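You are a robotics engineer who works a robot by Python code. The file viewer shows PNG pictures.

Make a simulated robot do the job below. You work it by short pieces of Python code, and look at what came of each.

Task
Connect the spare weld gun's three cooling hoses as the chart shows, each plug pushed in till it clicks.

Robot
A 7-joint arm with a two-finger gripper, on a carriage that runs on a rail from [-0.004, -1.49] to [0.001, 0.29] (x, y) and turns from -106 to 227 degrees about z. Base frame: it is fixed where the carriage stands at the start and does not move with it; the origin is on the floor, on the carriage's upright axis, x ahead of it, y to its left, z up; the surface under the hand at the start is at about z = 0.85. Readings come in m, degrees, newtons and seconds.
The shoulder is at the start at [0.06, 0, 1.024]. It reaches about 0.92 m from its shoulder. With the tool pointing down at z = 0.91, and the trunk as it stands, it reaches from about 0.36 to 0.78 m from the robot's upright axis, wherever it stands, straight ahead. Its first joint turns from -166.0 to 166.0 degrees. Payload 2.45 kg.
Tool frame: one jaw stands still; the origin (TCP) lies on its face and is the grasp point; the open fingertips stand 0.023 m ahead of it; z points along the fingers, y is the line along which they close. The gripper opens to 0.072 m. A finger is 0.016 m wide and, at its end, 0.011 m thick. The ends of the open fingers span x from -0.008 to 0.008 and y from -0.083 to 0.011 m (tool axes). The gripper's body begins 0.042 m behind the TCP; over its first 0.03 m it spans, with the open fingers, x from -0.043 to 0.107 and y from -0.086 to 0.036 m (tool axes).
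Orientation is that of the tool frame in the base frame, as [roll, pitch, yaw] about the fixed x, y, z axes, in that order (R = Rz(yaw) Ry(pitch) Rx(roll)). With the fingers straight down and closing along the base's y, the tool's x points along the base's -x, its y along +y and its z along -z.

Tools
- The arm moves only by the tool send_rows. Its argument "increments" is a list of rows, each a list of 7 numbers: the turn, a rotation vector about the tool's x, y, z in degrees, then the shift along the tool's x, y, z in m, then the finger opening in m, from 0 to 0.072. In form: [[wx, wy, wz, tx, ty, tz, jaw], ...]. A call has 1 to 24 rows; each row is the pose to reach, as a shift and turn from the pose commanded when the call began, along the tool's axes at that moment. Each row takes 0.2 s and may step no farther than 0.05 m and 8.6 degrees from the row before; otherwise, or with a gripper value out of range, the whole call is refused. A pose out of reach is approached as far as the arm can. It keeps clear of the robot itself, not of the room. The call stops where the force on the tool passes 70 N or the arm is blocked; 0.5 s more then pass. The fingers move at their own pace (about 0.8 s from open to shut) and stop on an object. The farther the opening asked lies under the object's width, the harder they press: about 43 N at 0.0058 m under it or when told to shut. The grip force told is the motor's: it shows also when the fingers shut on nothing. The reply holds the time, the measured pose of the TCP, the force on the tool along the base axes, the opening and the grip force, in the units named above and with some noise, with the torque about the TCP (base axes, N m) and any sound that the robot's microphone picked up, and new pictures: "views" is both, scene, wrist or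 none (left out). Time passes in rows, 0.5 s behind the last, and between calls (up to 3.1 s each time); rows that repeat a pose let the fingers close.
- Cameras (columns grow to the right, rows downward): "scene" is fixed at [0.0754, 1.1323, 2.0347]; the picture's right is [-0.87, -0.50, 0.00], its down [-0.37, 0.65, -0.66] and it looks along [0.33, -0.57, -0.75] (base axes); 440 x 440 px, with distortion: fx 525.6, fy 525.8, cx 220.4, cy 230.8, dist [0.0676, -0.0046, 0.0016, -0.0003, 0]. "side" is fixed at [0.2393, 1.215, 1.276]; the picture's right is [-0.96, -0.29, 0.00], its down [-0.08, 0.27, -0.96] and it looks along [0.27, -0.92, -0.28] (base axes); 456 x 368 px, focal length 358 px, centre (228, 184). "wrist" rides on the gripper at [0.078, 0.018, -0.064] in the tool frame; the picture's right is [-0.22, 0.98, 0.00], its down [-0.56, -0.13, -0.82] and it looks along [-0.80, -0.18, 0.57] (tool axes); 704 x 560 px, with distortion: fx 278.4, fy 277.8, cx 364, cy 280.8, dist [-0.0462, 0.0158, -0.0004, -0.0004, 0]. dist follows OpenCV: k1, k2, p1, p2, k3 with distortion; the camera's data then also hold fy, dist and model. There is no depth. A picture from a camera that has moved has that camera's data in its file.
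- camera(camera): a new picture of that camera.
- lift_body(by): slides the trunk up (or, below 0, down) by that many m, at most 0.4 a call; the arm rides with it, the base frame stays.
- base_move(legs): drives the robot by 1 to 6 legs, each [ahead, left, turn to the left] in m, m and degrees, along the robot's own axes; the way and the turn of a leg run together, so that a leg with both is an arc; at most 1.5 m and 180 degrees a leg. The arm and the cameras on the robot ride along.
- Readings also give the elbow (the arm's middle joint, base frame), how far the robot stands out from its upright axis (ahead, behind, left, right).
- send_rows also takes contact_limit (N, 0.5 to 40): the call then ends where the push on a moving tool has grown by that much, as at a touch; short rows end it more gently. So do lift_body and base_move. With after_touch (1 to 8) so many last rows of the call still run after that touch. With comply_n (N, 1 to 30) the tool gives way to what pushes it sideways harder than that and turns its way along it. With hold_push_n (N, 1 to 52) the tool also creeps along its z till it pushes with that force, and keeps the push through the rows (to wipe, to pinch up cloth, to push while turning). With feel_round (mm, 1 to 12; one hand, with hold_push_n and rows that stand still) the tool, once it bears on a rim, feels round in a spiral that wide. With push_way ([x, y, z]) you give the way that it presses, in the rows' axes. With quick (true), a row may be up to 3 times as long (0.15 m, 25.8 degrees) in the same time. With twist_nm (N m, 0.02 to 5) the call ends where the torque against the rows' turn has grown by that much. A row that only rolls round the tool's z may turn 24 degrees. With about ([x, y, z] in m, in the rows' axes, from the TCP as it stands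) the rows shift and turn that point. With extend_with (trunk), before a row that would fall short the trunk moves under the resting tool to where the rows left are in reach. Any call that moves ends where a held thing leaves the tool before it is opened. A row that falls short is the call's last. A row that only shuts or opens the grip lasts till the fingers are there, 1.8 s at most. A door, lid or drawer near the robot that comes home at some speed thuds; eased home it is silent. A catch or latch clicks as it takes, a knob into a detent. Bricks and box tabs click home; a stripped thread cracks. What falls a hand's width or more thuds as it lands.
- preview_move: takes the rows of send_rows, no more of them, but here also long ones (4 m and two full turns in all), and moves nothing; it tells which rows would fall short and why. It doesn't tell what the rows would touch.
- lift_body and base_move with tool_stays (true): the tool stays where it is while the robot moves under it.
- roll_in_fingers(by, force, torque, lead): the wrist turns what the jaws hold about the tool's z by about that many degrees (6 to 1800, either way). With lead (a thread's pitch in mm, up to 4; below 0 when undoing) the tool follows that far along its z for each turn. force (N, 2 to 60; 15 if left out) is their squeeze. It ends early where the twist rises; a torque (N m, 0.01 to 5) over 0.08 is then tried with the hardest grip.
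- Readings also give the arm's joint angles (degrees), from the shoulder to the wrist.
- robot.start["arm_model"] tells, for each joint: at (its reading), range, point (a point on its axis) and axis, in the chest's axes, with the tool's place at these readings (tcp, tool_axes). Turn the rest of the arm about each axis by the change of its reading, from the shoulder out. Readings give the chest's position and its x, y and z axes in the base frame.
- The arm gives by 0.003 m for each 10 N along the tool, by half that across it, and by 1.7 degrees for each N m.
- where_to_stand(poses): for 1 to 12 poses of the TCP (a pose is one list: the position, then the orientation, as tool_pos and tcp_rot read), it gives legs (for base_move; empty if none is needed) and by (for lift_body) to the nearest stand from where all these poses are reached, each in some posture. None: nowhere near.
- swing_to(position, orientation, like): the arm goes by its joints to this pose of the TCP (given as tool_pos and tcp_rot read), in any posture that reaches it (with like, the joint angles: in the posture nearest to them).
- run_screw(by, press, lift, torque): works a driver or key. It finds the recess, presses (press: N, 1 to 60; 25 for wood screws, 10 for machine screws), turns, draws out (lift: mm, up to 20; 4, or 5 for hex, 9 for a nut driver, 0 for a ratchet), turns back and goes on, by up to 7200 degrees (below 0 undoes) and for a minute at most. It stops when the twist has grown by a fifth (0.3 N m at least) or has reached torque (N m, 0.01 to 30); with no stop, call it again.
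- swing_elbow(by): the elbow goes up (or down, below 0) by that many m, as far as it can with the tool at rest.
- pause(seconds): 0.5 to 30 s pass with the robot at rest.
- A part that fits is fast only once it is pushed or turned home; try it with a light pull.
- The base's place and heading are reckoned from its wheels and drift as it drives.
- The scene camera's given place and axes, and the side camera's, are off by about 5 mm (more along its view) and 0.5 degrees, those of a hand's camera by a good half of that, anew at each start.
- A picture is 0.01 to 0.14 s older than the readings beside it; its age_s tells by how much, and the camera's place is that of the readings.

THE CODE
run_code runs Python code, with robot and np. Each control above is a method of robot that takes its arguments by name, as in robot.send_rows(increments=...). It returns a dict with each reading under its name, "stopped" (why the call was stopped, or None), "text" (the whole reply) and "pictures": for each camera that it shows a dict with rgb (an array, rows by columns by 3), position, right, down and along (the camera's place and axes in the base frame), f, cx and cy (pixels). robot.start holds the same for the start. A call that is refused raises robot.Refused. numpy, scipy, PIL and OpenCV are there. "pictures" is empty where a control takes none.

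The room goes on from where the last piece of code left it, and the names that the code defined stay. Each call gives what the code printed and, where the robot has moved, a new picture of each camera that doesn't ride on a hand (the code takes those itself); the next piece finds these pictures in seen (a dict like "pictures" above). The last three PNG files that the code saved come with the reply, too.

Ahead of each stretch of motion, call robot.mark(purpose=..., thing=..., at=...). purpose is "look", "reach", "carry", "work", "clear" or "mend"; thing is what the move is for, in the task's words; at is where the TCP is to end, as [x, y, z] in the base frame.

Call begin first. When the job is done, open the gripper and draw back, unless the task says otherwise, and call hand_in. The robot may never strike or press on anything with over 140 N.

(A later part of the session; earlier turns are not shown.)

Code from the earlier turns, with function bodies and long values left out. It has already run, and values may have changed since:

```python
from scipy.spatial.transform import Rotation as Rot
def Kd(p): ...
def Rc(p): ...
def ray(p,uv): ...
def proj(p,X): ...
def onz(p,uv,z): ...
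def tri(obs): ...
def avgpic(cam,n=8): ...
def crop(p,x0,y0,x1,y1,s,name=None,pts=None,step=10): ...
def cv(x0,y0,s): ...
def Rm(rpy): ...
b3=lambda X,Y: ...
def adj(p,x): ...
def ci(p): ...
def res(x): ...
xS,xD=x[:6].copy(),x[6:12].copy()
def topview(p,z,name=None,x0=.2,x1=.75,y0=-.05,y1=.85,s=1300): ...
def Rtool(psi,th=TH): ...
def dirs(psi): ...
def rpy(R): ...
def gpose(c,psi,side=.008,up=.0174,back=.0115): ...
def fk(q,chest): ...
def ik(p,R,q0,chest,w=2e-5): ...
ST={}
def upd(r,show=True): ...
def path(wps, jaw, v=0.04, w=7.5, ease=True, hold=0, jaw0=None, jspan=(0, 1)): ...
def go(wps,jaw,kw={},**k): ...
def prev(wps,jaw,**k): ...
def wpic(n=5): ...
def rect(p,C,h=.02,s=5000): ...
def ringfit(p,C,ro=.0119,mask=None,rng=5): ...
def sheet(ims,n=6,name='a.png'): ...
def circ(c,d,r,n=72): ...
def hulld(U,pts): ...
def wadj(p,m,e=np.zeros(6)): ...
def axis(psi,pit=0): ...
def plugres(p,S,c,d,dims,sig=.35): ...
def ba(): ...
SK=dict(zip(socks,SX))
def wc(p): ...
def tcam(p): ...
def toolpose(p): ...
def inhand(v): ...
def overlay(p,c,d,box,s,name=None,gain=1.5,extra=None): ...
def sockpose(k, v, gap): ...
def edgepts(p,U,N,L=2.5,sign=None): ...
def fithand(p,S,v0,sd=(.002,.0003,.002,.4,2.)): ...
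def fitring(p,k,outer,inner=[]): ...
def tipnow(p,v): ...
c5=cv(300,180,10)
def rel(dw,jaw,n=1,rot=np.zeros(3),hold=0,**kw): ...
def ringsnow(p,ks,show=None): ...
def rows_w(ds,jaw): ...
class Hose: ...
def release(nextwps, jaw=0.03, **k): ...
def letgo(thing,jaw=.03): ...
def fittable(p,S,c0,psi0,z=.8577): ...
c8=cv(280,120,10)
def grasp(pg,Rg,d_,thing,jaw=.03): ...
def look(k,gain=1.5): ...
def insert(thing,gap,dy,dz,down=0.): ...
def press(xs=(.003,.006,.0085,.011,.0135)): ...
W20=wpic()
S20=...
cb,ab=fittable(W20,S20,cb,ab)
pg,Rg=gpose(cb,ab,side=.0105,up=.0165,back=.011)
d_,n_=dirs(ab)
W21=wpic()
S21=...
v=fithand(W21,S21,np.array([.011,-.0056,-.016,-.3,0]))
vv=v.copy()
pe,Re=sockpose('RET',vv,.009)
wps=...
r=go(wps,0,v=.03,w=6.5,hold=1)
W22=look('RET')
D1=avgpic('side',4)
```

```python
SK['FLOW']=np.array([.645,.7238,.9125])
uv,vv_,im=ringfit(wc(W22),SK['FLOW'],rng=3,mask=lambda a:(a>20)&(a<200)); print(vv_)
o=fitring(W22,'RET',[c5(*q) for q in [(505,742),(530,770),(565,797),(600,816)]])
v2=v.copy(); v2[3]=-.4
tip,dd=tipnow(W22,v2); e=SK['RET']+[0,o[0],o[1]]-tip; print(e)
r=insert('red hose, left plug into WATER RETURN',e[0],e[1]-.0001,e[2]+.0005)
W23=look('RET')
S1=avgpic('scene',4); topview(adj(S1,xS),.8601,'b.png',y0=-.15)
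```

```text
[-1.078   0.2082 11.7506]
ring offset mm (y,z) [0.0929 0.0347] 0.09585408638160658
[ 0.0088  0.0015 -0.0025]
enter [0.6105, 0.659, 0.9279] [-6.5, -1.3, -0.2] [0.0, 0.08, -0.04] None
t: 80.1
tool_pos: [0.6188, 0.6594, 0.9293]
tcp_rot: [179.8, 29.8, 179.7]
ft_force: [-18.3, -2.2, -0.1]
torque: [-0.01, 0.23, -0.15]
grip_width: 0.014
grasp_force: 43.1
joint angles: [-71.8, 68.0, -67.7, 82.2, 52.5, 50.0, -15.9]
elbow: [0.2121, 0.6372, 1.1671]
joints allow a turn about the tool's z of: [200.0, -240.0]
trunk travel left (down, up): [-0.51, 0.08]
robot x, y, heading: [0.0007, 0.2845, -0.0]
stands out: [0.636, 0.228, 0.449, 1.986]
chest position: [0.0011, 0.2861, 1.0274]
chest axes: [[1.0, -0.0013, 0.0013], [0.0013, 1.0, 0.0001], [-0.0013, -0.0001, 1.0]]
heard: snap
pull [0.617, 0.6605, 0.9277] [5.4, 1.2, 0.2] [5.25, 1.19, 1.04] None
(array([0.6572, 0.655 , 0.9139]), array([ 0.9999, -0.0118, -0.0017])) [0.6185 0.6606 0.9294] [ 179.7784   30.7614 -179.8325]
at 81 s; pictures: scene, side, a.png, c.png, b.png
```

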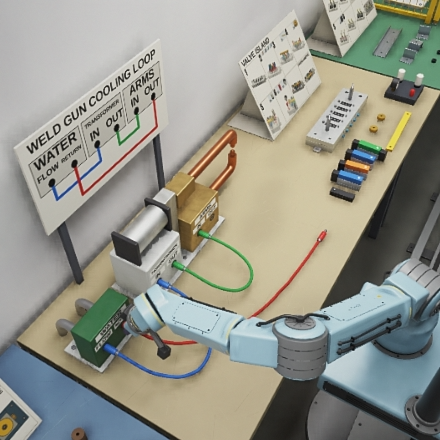

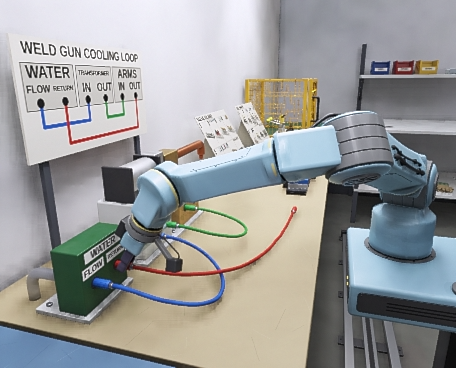

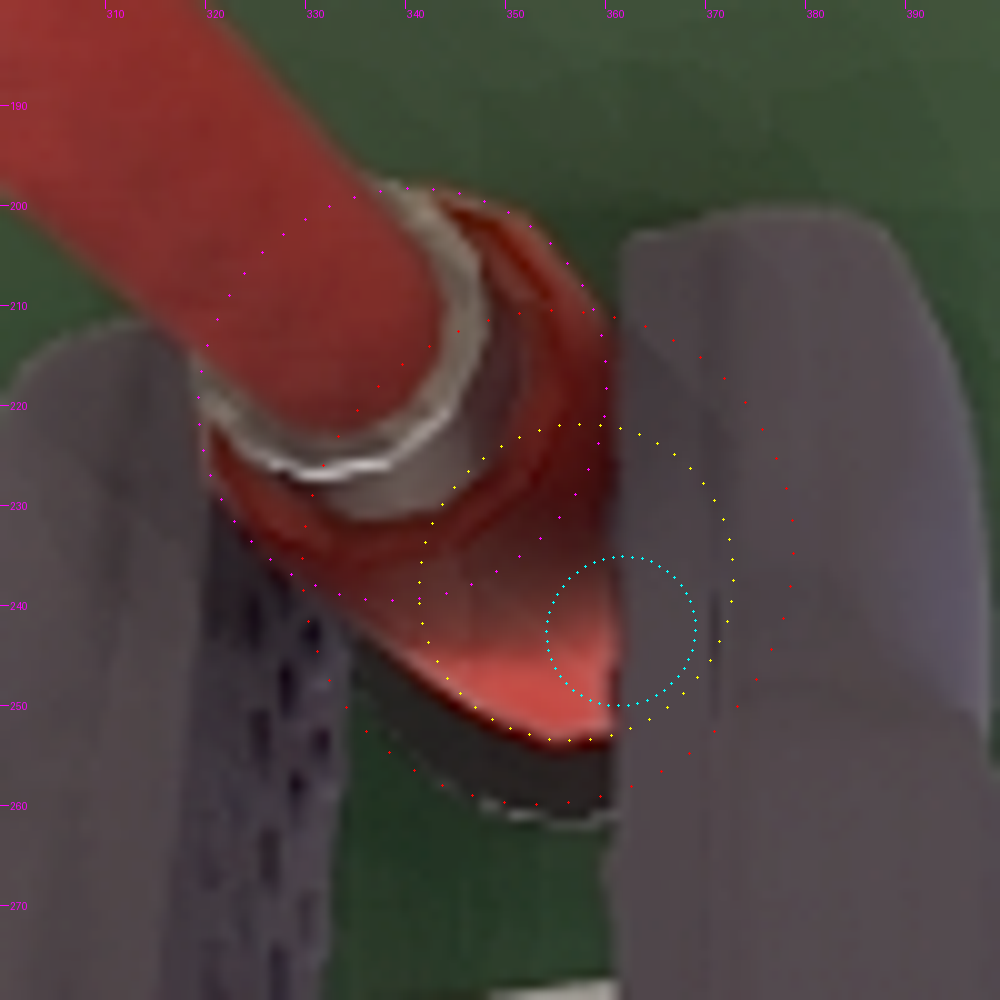

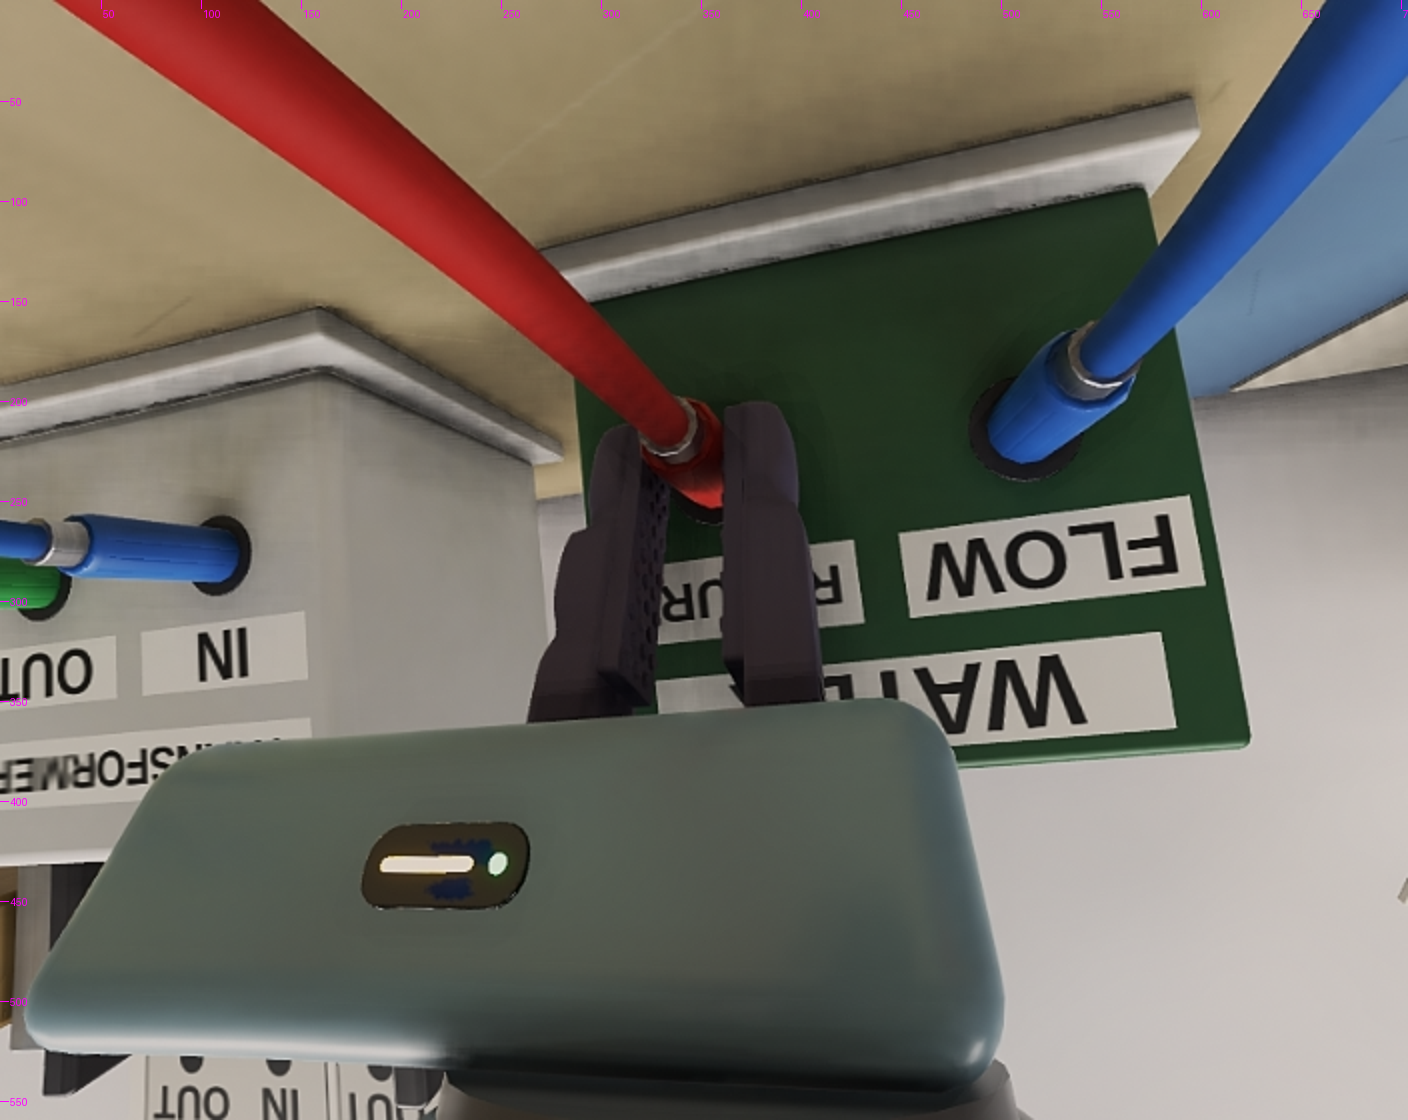

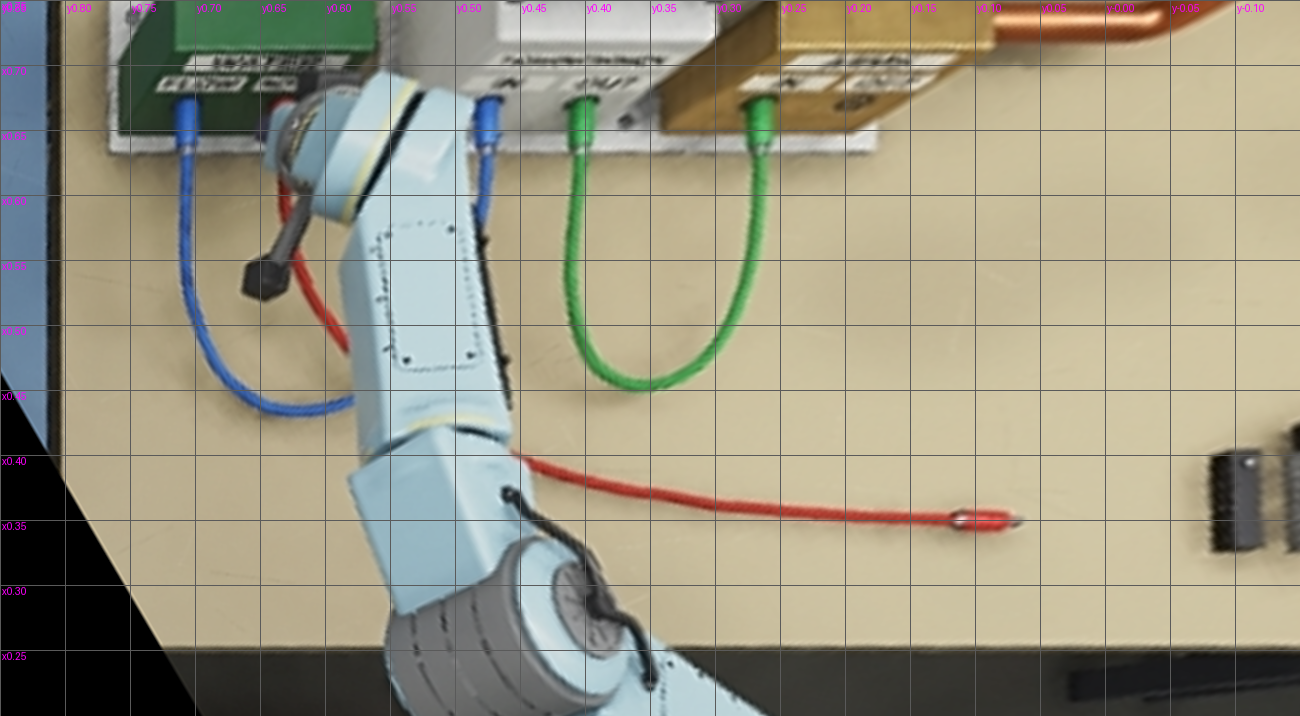

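```python
cb=np.array([.3505,.097,.8577]); ab=-91
pg,Rg=gpose(cb,ab,side=.0105,up=.0165,back=.0115); d_,n_=dirs(ab); pre=pg-.012*d_+[0,0,.033]
wps=[([.545,.55,.98],Rtool(-18)),([.42,.26,.96],Rtool(-66)),(pre,Rg)]
allw=[(ST['p']+[-.01,.004,.028],ST['R'])]+wps+[(pg,Rg)]
prev(allw,.028,v=.042)
q=np.array(ST['r']['joint angles']); ch=np.array(ST['r']['chest position'])
for row in path(allw,.028):
    q,e=ik(ST['p']+ST['R']@row[3:6],ST['R']@Rot.from_rotvec(row[:3],degrees=True).as_matrix(),q,ch); print(q.round(0),round(e,4),fk(q,ch)[2][3])
```

```text
19 every row is in reach
[-74.  66. -69.  84.  51.  50. -15.] 0.0 [0.1995 0.6362 1.1798]
[-77.  65. -72.  87.  49.  52. -12.] 0.0 [0.1828 0.6394 1.1863]
[-79.  64. -75.  93.  49.  52. -11.] 0.0 [0.1664 0.6388 1.1988]
[-81.  62. -77. 101.  49.  50. -11.] 0.0 [0.1539 0.6354 1.2124]
[-83.  61. -79. 107.  50.  49. -10.] 0.0 [0.1456 0.6336 1.2195]
[-83.  60. -81. 112.  50.  49.  -9.] 0.0 [0.1401 0.6335 1.2221]
[-84.  60. -83. 117.  50.  48.  -8.] 0.0 [0.1384 0.6328 1.224 ]
[-83.  60. -85. 121.  51.  48.  -7.] 0.0 [0.1406 0.6315 1.2255]
[-82.  60. -86. 126.  52.  47.  -7.] 0.0 [0.1469 0.6293 1.2267]
[-81.  60. -87. 129.  52.  46.  -6.] 0.0 [0.1574 0.6258 1.228 ]
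[-78.  60. -88. 133.  53.  45.  -7.] 0.0 [0.1721 0.6206 1.2292]
[-75.  60. -89. 136.  55.  44.  -7.] 0.0 [0.1907 0.6131 1.2305]
[-71.  60. -89. 138.  56.  43.  -8.] 0.0 [0.2128 0.6028 1.2317]
[-66.  59. -88. 140.  59.  42. -10.] 0.0 [0.2391 0.588  1.2331]
[-60.  59. -87. 143.  63.  40. -13.] 0.0 [0.2713 0.566  1.2342]
[-52.  60. -85. 144.  69.  38. -17.] 0.0 [0.3068 0.5397 1.2293]
[-46.  62. -82. 144.  73.  39. -19.] 0.0 [0.3403 0.5154 1.2145]
[-41.  65. -78. 143.  80.  39. -22.] 0.0 [0.368  0.4986 1.1898]
[-39.  68. -76. 143.  85.  40. -26.] 0.0 [0.3806 0.4937 1.1708]
at 81 s; pictures: scene, side
```

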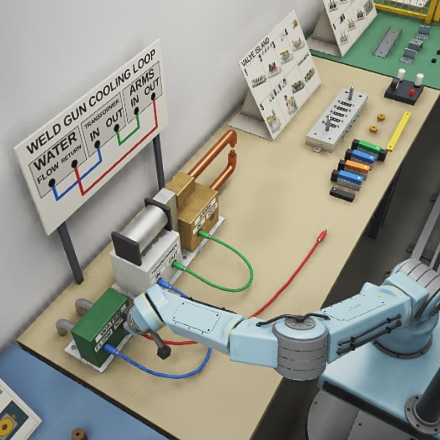

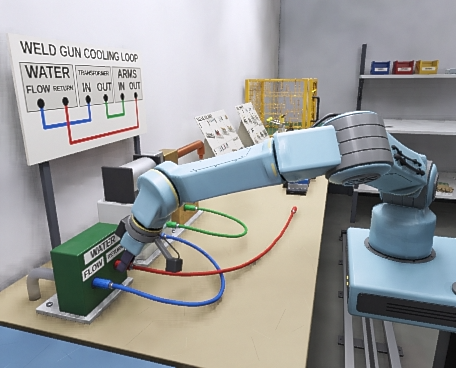

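```python
r=letgo('red hose, left plug',.028); print(r['tool_pos'],r['ft_force'],r['grip_width'],r['stopped'])
robot.mark(purpose='reach',thing='red hose, right plug',at=list(pg))
r=go(wps,.028,v=.04)
W24=wpic(); crop(W24,0,0,704,560,2,'a.png',step=50)
overlay(wc(W24),cb,axis(ab),(280,120,380,220),10,'b.png',gain=1.1)
```

```text
[0.6075, 0.6638, 0.9567] [-0.2, -0.2, -0.1] 0.028 None
17 rows
t: 86.6
tool_pos: [0.3576, 0.1208, 0.9048]
tcp_rot: [179.8, 29.7, 88.8]
ft_force: [-0.7, 0.5, 0.9]
torque: [0.01, 0.01, 0.0]
grip_width: 0.028
grasp_force: 0.0
joint angles: [-42.6, 62.3, -79.6, 143.9, 76.1, 37.8, -18.8]
elbow: [0.3513, 0.5037, 1.21]
joints allow a turn about the tool's z of: [210.0, -320.0]
trunk travel left (down, up): [-0.511, 0.079]
robot x, y, heading: [0.0007, 0.2845, -0.0]
stands out: [0.439, 0.228, 0.299, 1.986]
chest position: [0.0023, 0.2855, 1.0275]
chest axes: [[1.0, -0.0015, 0.0001], [0.0015, 1.0, -0.0001], [-0.0001, 0.0001, 1.0]]
at 87 s; pictures: scene, side, a.png, b.png
```

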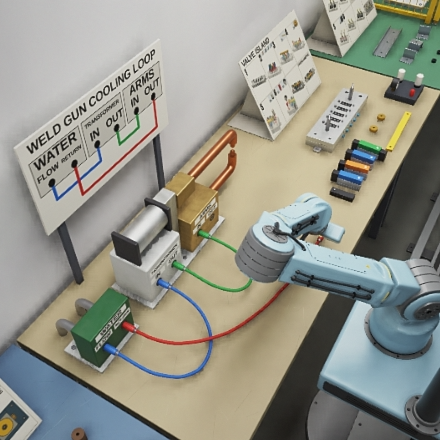

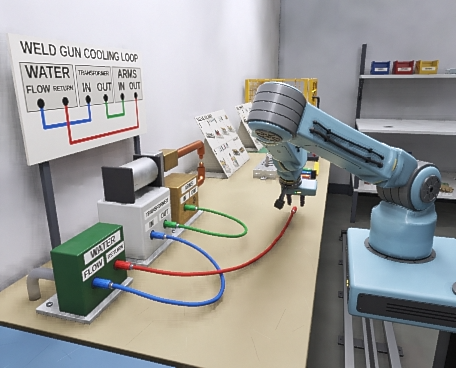

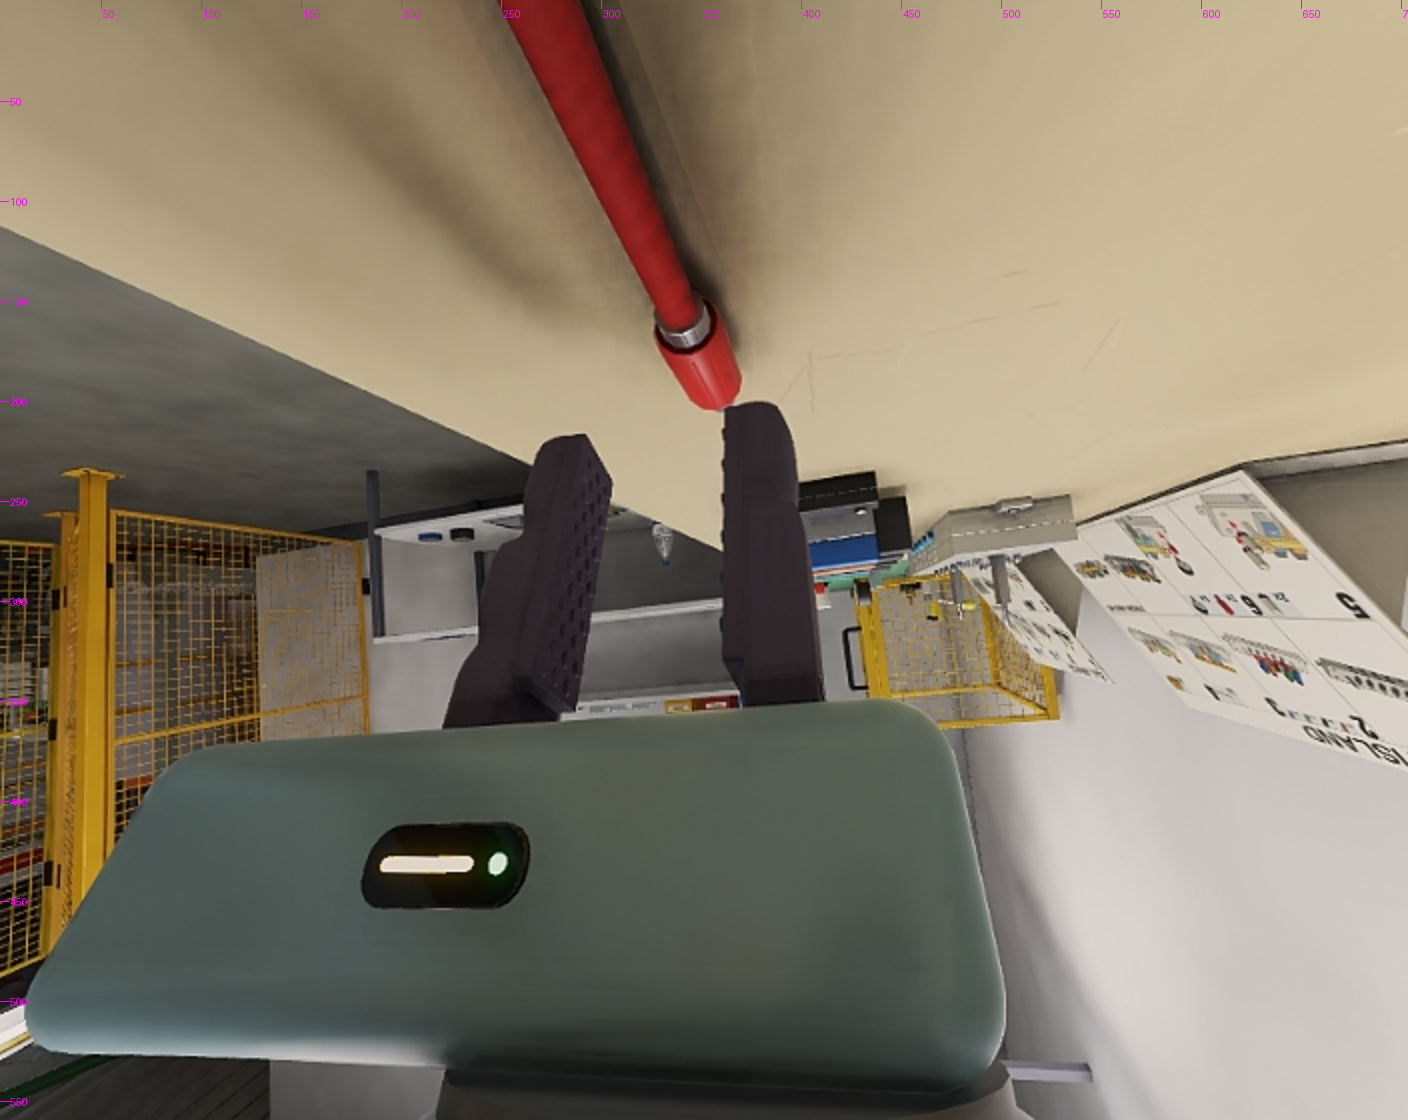

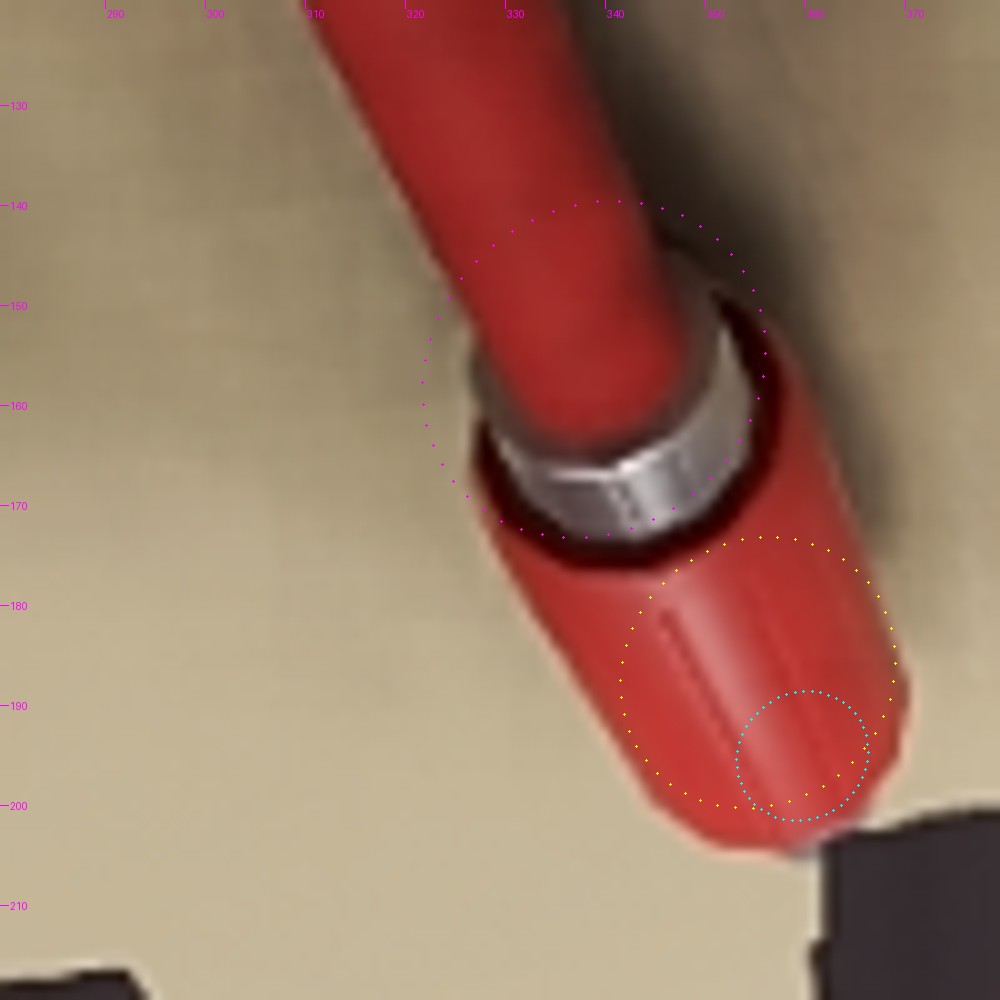

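```python
S24=dict(body=[c8(*q) for q in [(474,470),(490,550),(545,640),(600,722),(652,803),(715,848),(790,850),(855,818),(898,760),(911,690),(885,595),(840,470),(795,360)]])
cb,ab=fittable(W24,S24,cb,ab); cb[2]=.8577; print(toolpose(W24)[0])
pg,Rg=gpose(cb,ab,side=.0105,up=.017,back=.011); d_,n_=dirs(ab); print(pg)
r=grasp(pg,Rg,d_,'red hose, right plug',.028)
W25=wpic(); overlay(tcam(W25),*inhand(v),(300,180,400,280),10,'a.png')
```

```text
plug [0.3509 0.0941 0.8593] -92.8130892392239 21.272883302897064
[0.3573 0.122  0.9057]
[0.3619 0.1046 0.8747]
[0.3635, 0.1049, 0.8744] [-0.1, 0.1, 0.2] None
t: 89.5
tool_pos: [0.3631, 0.1047, 0.8757]
tcp_rot: [179.9, 30.3, 87.1]
ft_force: [-0.7, 0.0, -0.1]
mean force: [-0.22, 0.13, -0.04]
torque: [-0.02, 0.0, -0.03]
grip_width: 0.0142
grasp_force: 42.9
joint angles: [-38.0, 66.6, -75.0, 142.2, 83.6, 38.0, -21.9]
elbow: [0.3805, 0.4884, 1.1796]
joints allow a turn about the tool's z of: [200.0, -150.0]
trunk travel left (down, up): [-0.511, 0.079]
robot x, y, heading: [0.0007, 0.2845, -0.0]
stands out: [0.456, 0.228, 0.283, 1.986]
chest position: [0.0023, 0.2854, 1.0275]
chest axes: [[1.0, -0.0016, 0.0], [0.0016, 1.0, 0.0], [0.0, 0.0, 1.0]]
at 90 s; pictures: scene, side, a.png
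```

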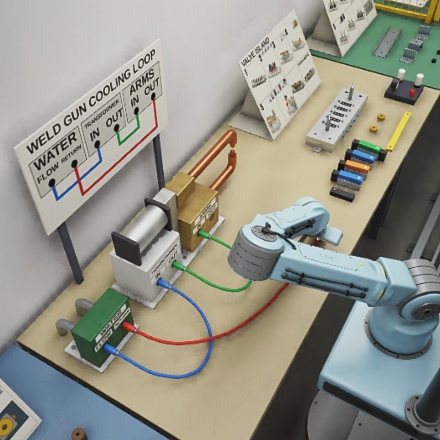

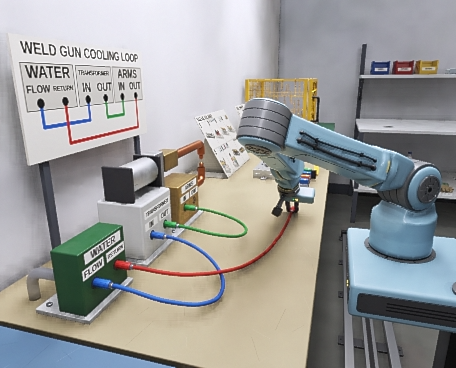

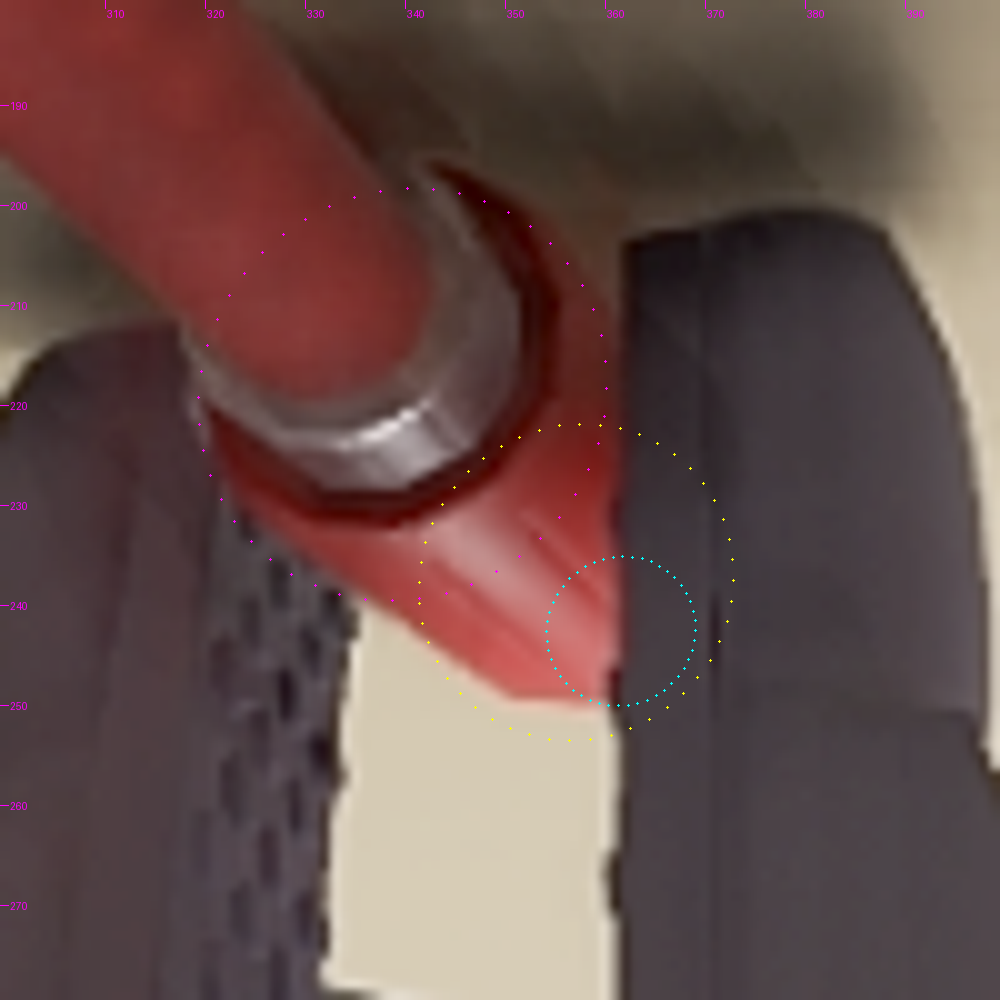

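```python
S25=dict(body=[c5(*q) for q in [(205,420),(230,495),(290,548),(360,600),(430,645),(505,695),(555,700),(595,706),(435,160),(480,178),(530,210),(575,262)]])
v=fithand(W25,S25,np.array([.011,-.0056,-.017,-.3,0]))
vv=v.copy(); vv[3]=0; vv[4]=0
pe,Re=sockpose('AOUT',vv,.009); print(pe)
wps=[([.372,.113,.91],Rtool(-88)),([.44,.16,.975],Rtool(-56)),([.53,.222,.97],Rtool(-18)),([.578,.237,.938],Rtool(-3)),(pe,Re)]
prev(wps,0)
robot.mark(purpose='carry',thing='red hose, right plug to ARMS OUT',at=list(pe))
r=go(wps,0,v=.03,w=6.5,hold=1)
W26=look('AOUT')
D1=avgpic('side',4); crop(D1,70,170,320,330,5,'b.png')
```

```text
inhand [ 11.4001  -5.6224 -17.2104  -0.4195  -1.6533] +- [0.5633 0.1865 0.1963 0.3398 0.3936] cost 4.811497067060564
[0.5963 0.2389 0.9294]
14 every row is in reach
17 rows
t: 93.4
tool_pos: [0.5978, 0.2393, 0.9289]
tcp_rot: [179.7, 29.9, 179.9]
ft_force: [0.5, -0.7, -0.5]
torque: [-0.02, -0.03, -0.05]
grip_width: 0.0142
grasp_force: 42.9
joint angles: [-33.8, 47.2, -56.2, 117.1, 86.3, 44.3, -99.3]
elbow: [0.3389, 0.4345, 1.2867]
joints allow a turn about the tool's z of: [270.0, -70.0]
trunk travel left (down, up): [-0.511, 0.079]
robot x, y, heading: [0.0007, 0.2845, -0.0]
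stands out: [0.614, 0.228, 0.234, 1.986]
chest position: [0.0014, 0.2856, 1.0282]
chest axes: [[1.0, -0.0016, 0.0], [0.0016, 1.0, 0.0], [0.0, 0.0, 1.0]]
(array([0.6366, 0.2332, 0.9106]), array([ 0.9994, -0.0067, -0.0331])) [0.5973 0.2389 0.9288] [179.8022  29.7573 179.9344]
at 93 s; pictures: scene, side, a.png, c.png, b.png
```

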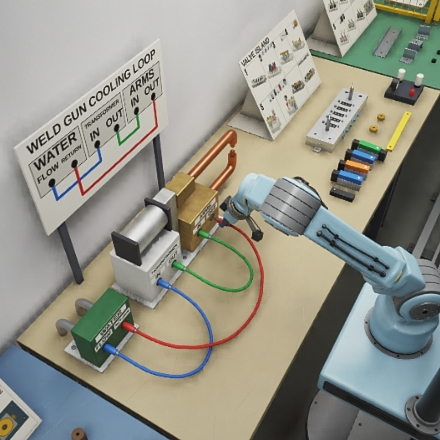

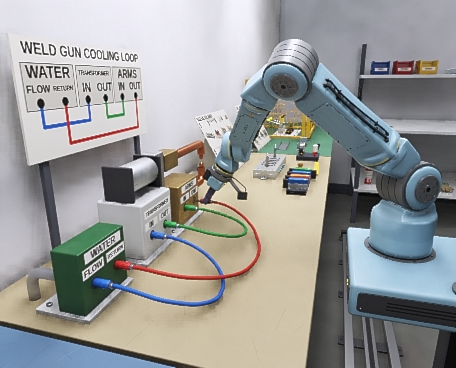

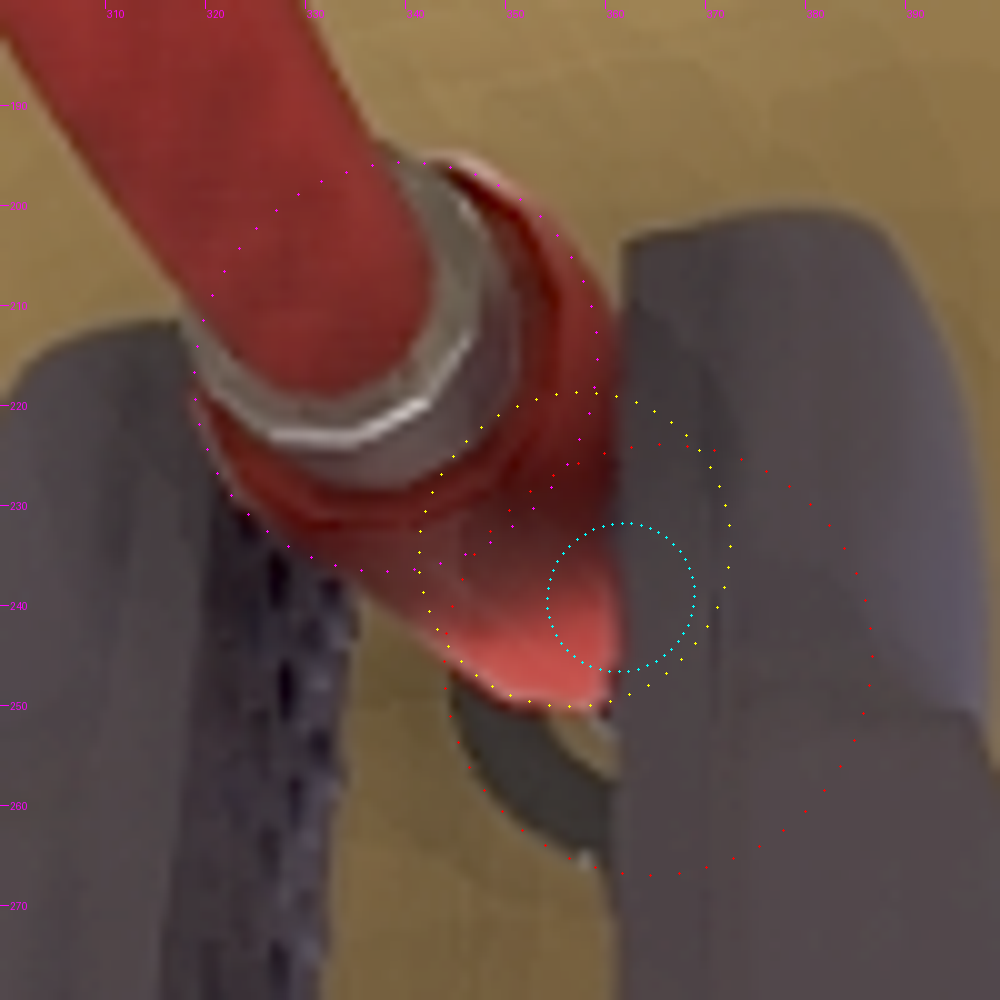

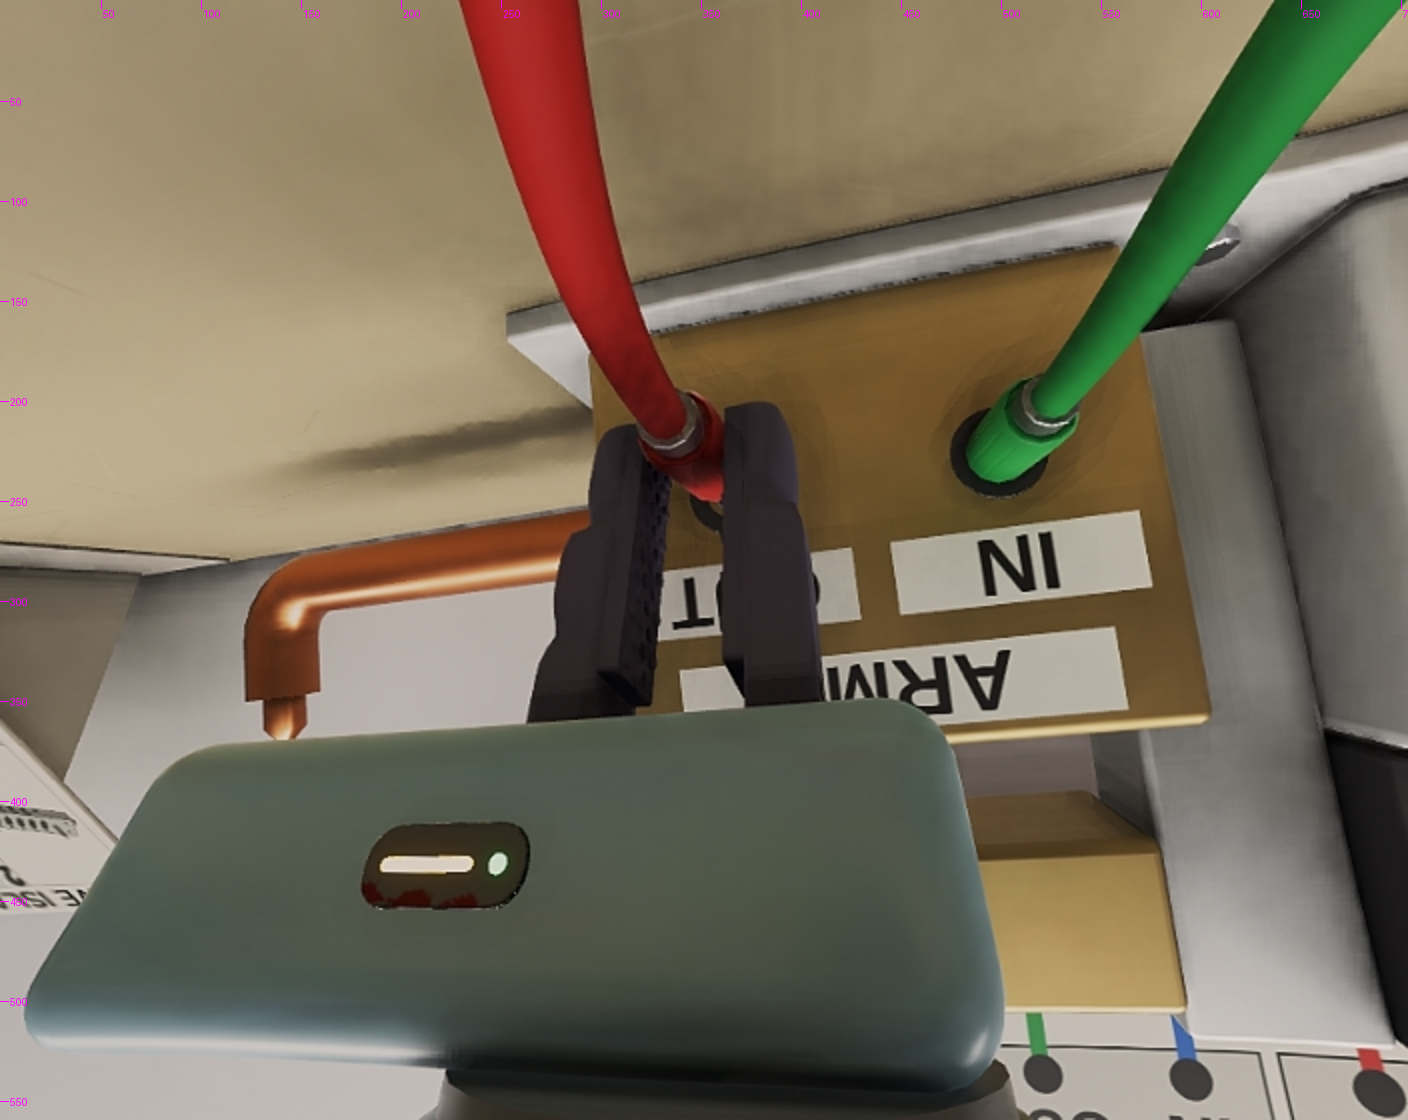

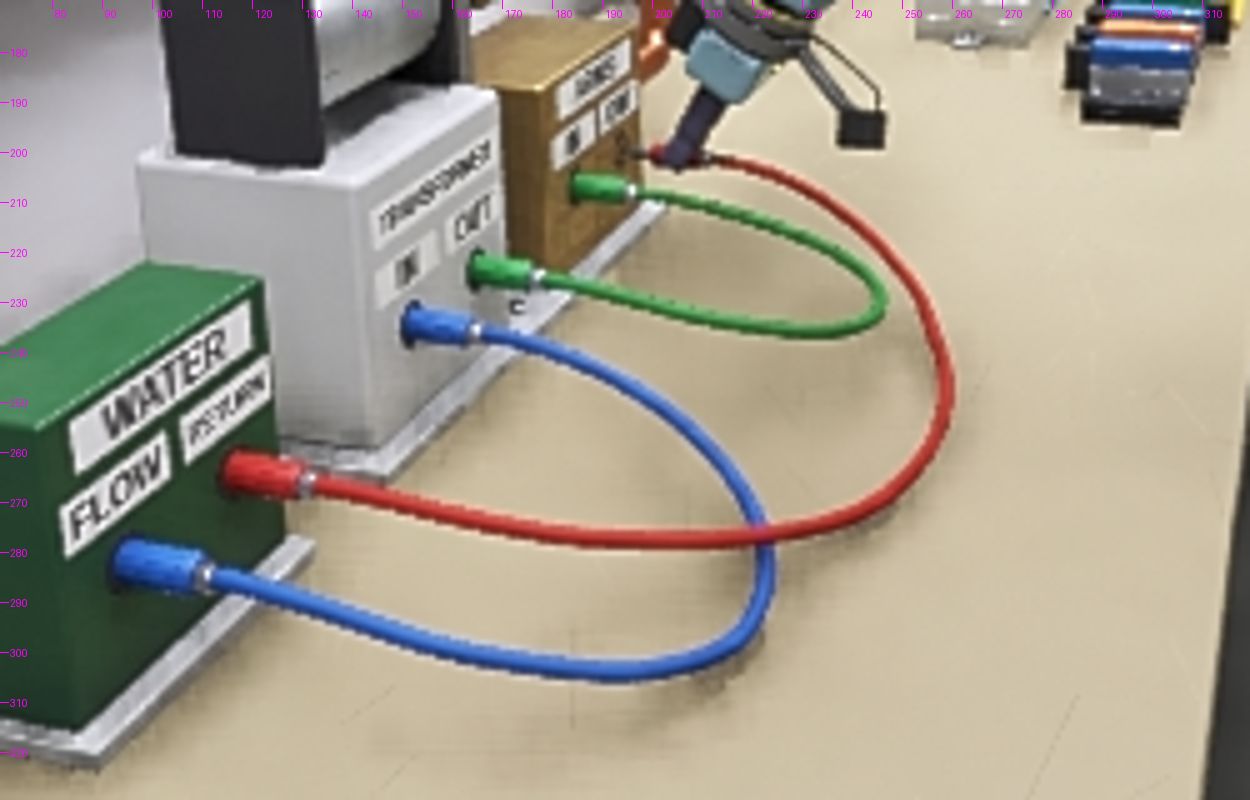

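```python
S26=dict(body=[c5(*q) for q in [(197,420),(228,490),(290,547),(360,597),(430,645),(505,700),(555,708),(595,708),(450,150),(490,168),(540,207),(580,262),(612,315)]])
vprev=v.copy(); v=fithand(W26,S26,np.array([vprev[0],vprev[1],vprev[2],-.2,-.5]),sd=(.0007,.0003,.002,.4,3.))
o=fitring(W26,'AOUT',[c5(*q) for q in [(451,700),(462,750),(490,797),(535,835),(585,858)]],[c5(*q) for q in [(550,725),(575,758),(605,777)]])
tip,dd=tipnow(W26,v); e=SK['AOUT']+[0,o[0],o[1]]-tip; print(e,dd)
assert abs(e[1])<.002 and abs(e[2])<.0025
r=insert('red hose, right plug into ARMS OUT',e[0],e[1]-.0002,e[2]+.0005)
W27=look('AOUT')
D1=avgpic('side',4); crop(D1,160,170,230,220,14,'b.png')
```

```text
inhand [ 10.6491  -5.6255 -17.2175  -0.2932  -0.3748] +- [0.4715 0.1521 0.1725 0.3293 0.3905] cost 3.074917185296078
ring offset mm (y,z) [ 0.09   -0.1933] 1.3052928271324449
[0.0089 0.0001 0.0008] [ 0.9999 -0.0045 -0.0108]
enter [0.609, 0.2399, 0.9296] [-4.4, 3.1, 0.3] [0.01, 0.01, 0.01] None
t: 95.8
tool_pos: [0.619, 0.2401, 0.9305]
tcp_rot: [179.6, 29.2, 179.7]
ft_force: [-16.9, 2.8, 0.0]
torque: [0.05, 0.15, -0.04]
grip_width: 0.0142
grasp_force: 42.7
joint angles: [-32.5, 48.9, -55.7, 112.1, 81.5, 44.8, -93.1]
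elbow: [0.3482, 0.4296, 1.2774]
joints allow a turn about the tool's z of: [270.0, -80.0]
trunk travel left (down, up): [-0.511, 0.079]
robot x, y, heading: [0.0007, 0.2845, -0.0]
stands out: [0.636, 0.228, 0.235, 1.986]
chest position: [0.0003, 0.2868, 1.0272]
chest axes: [[1.0, -0.0016, 0.0013], [0.0016, 1.0, -0.0002], [-0.0013, 0.0002, 1.0]]
heard: snap
pull [0.6187, 0.24, 0.93] [4.2, 1.6, -1.2] [3.83, 1.44, -0.09] None
(array([0.6577, 0.2339, 0.9136]), array([ 1.    , -0.0033, -0.0069])) [0.619  0.2395 0.931 ] [179.6275  29.9787 179.9169]
at 97 s; pictures: scene, side, a.png, c.png, b.png
```

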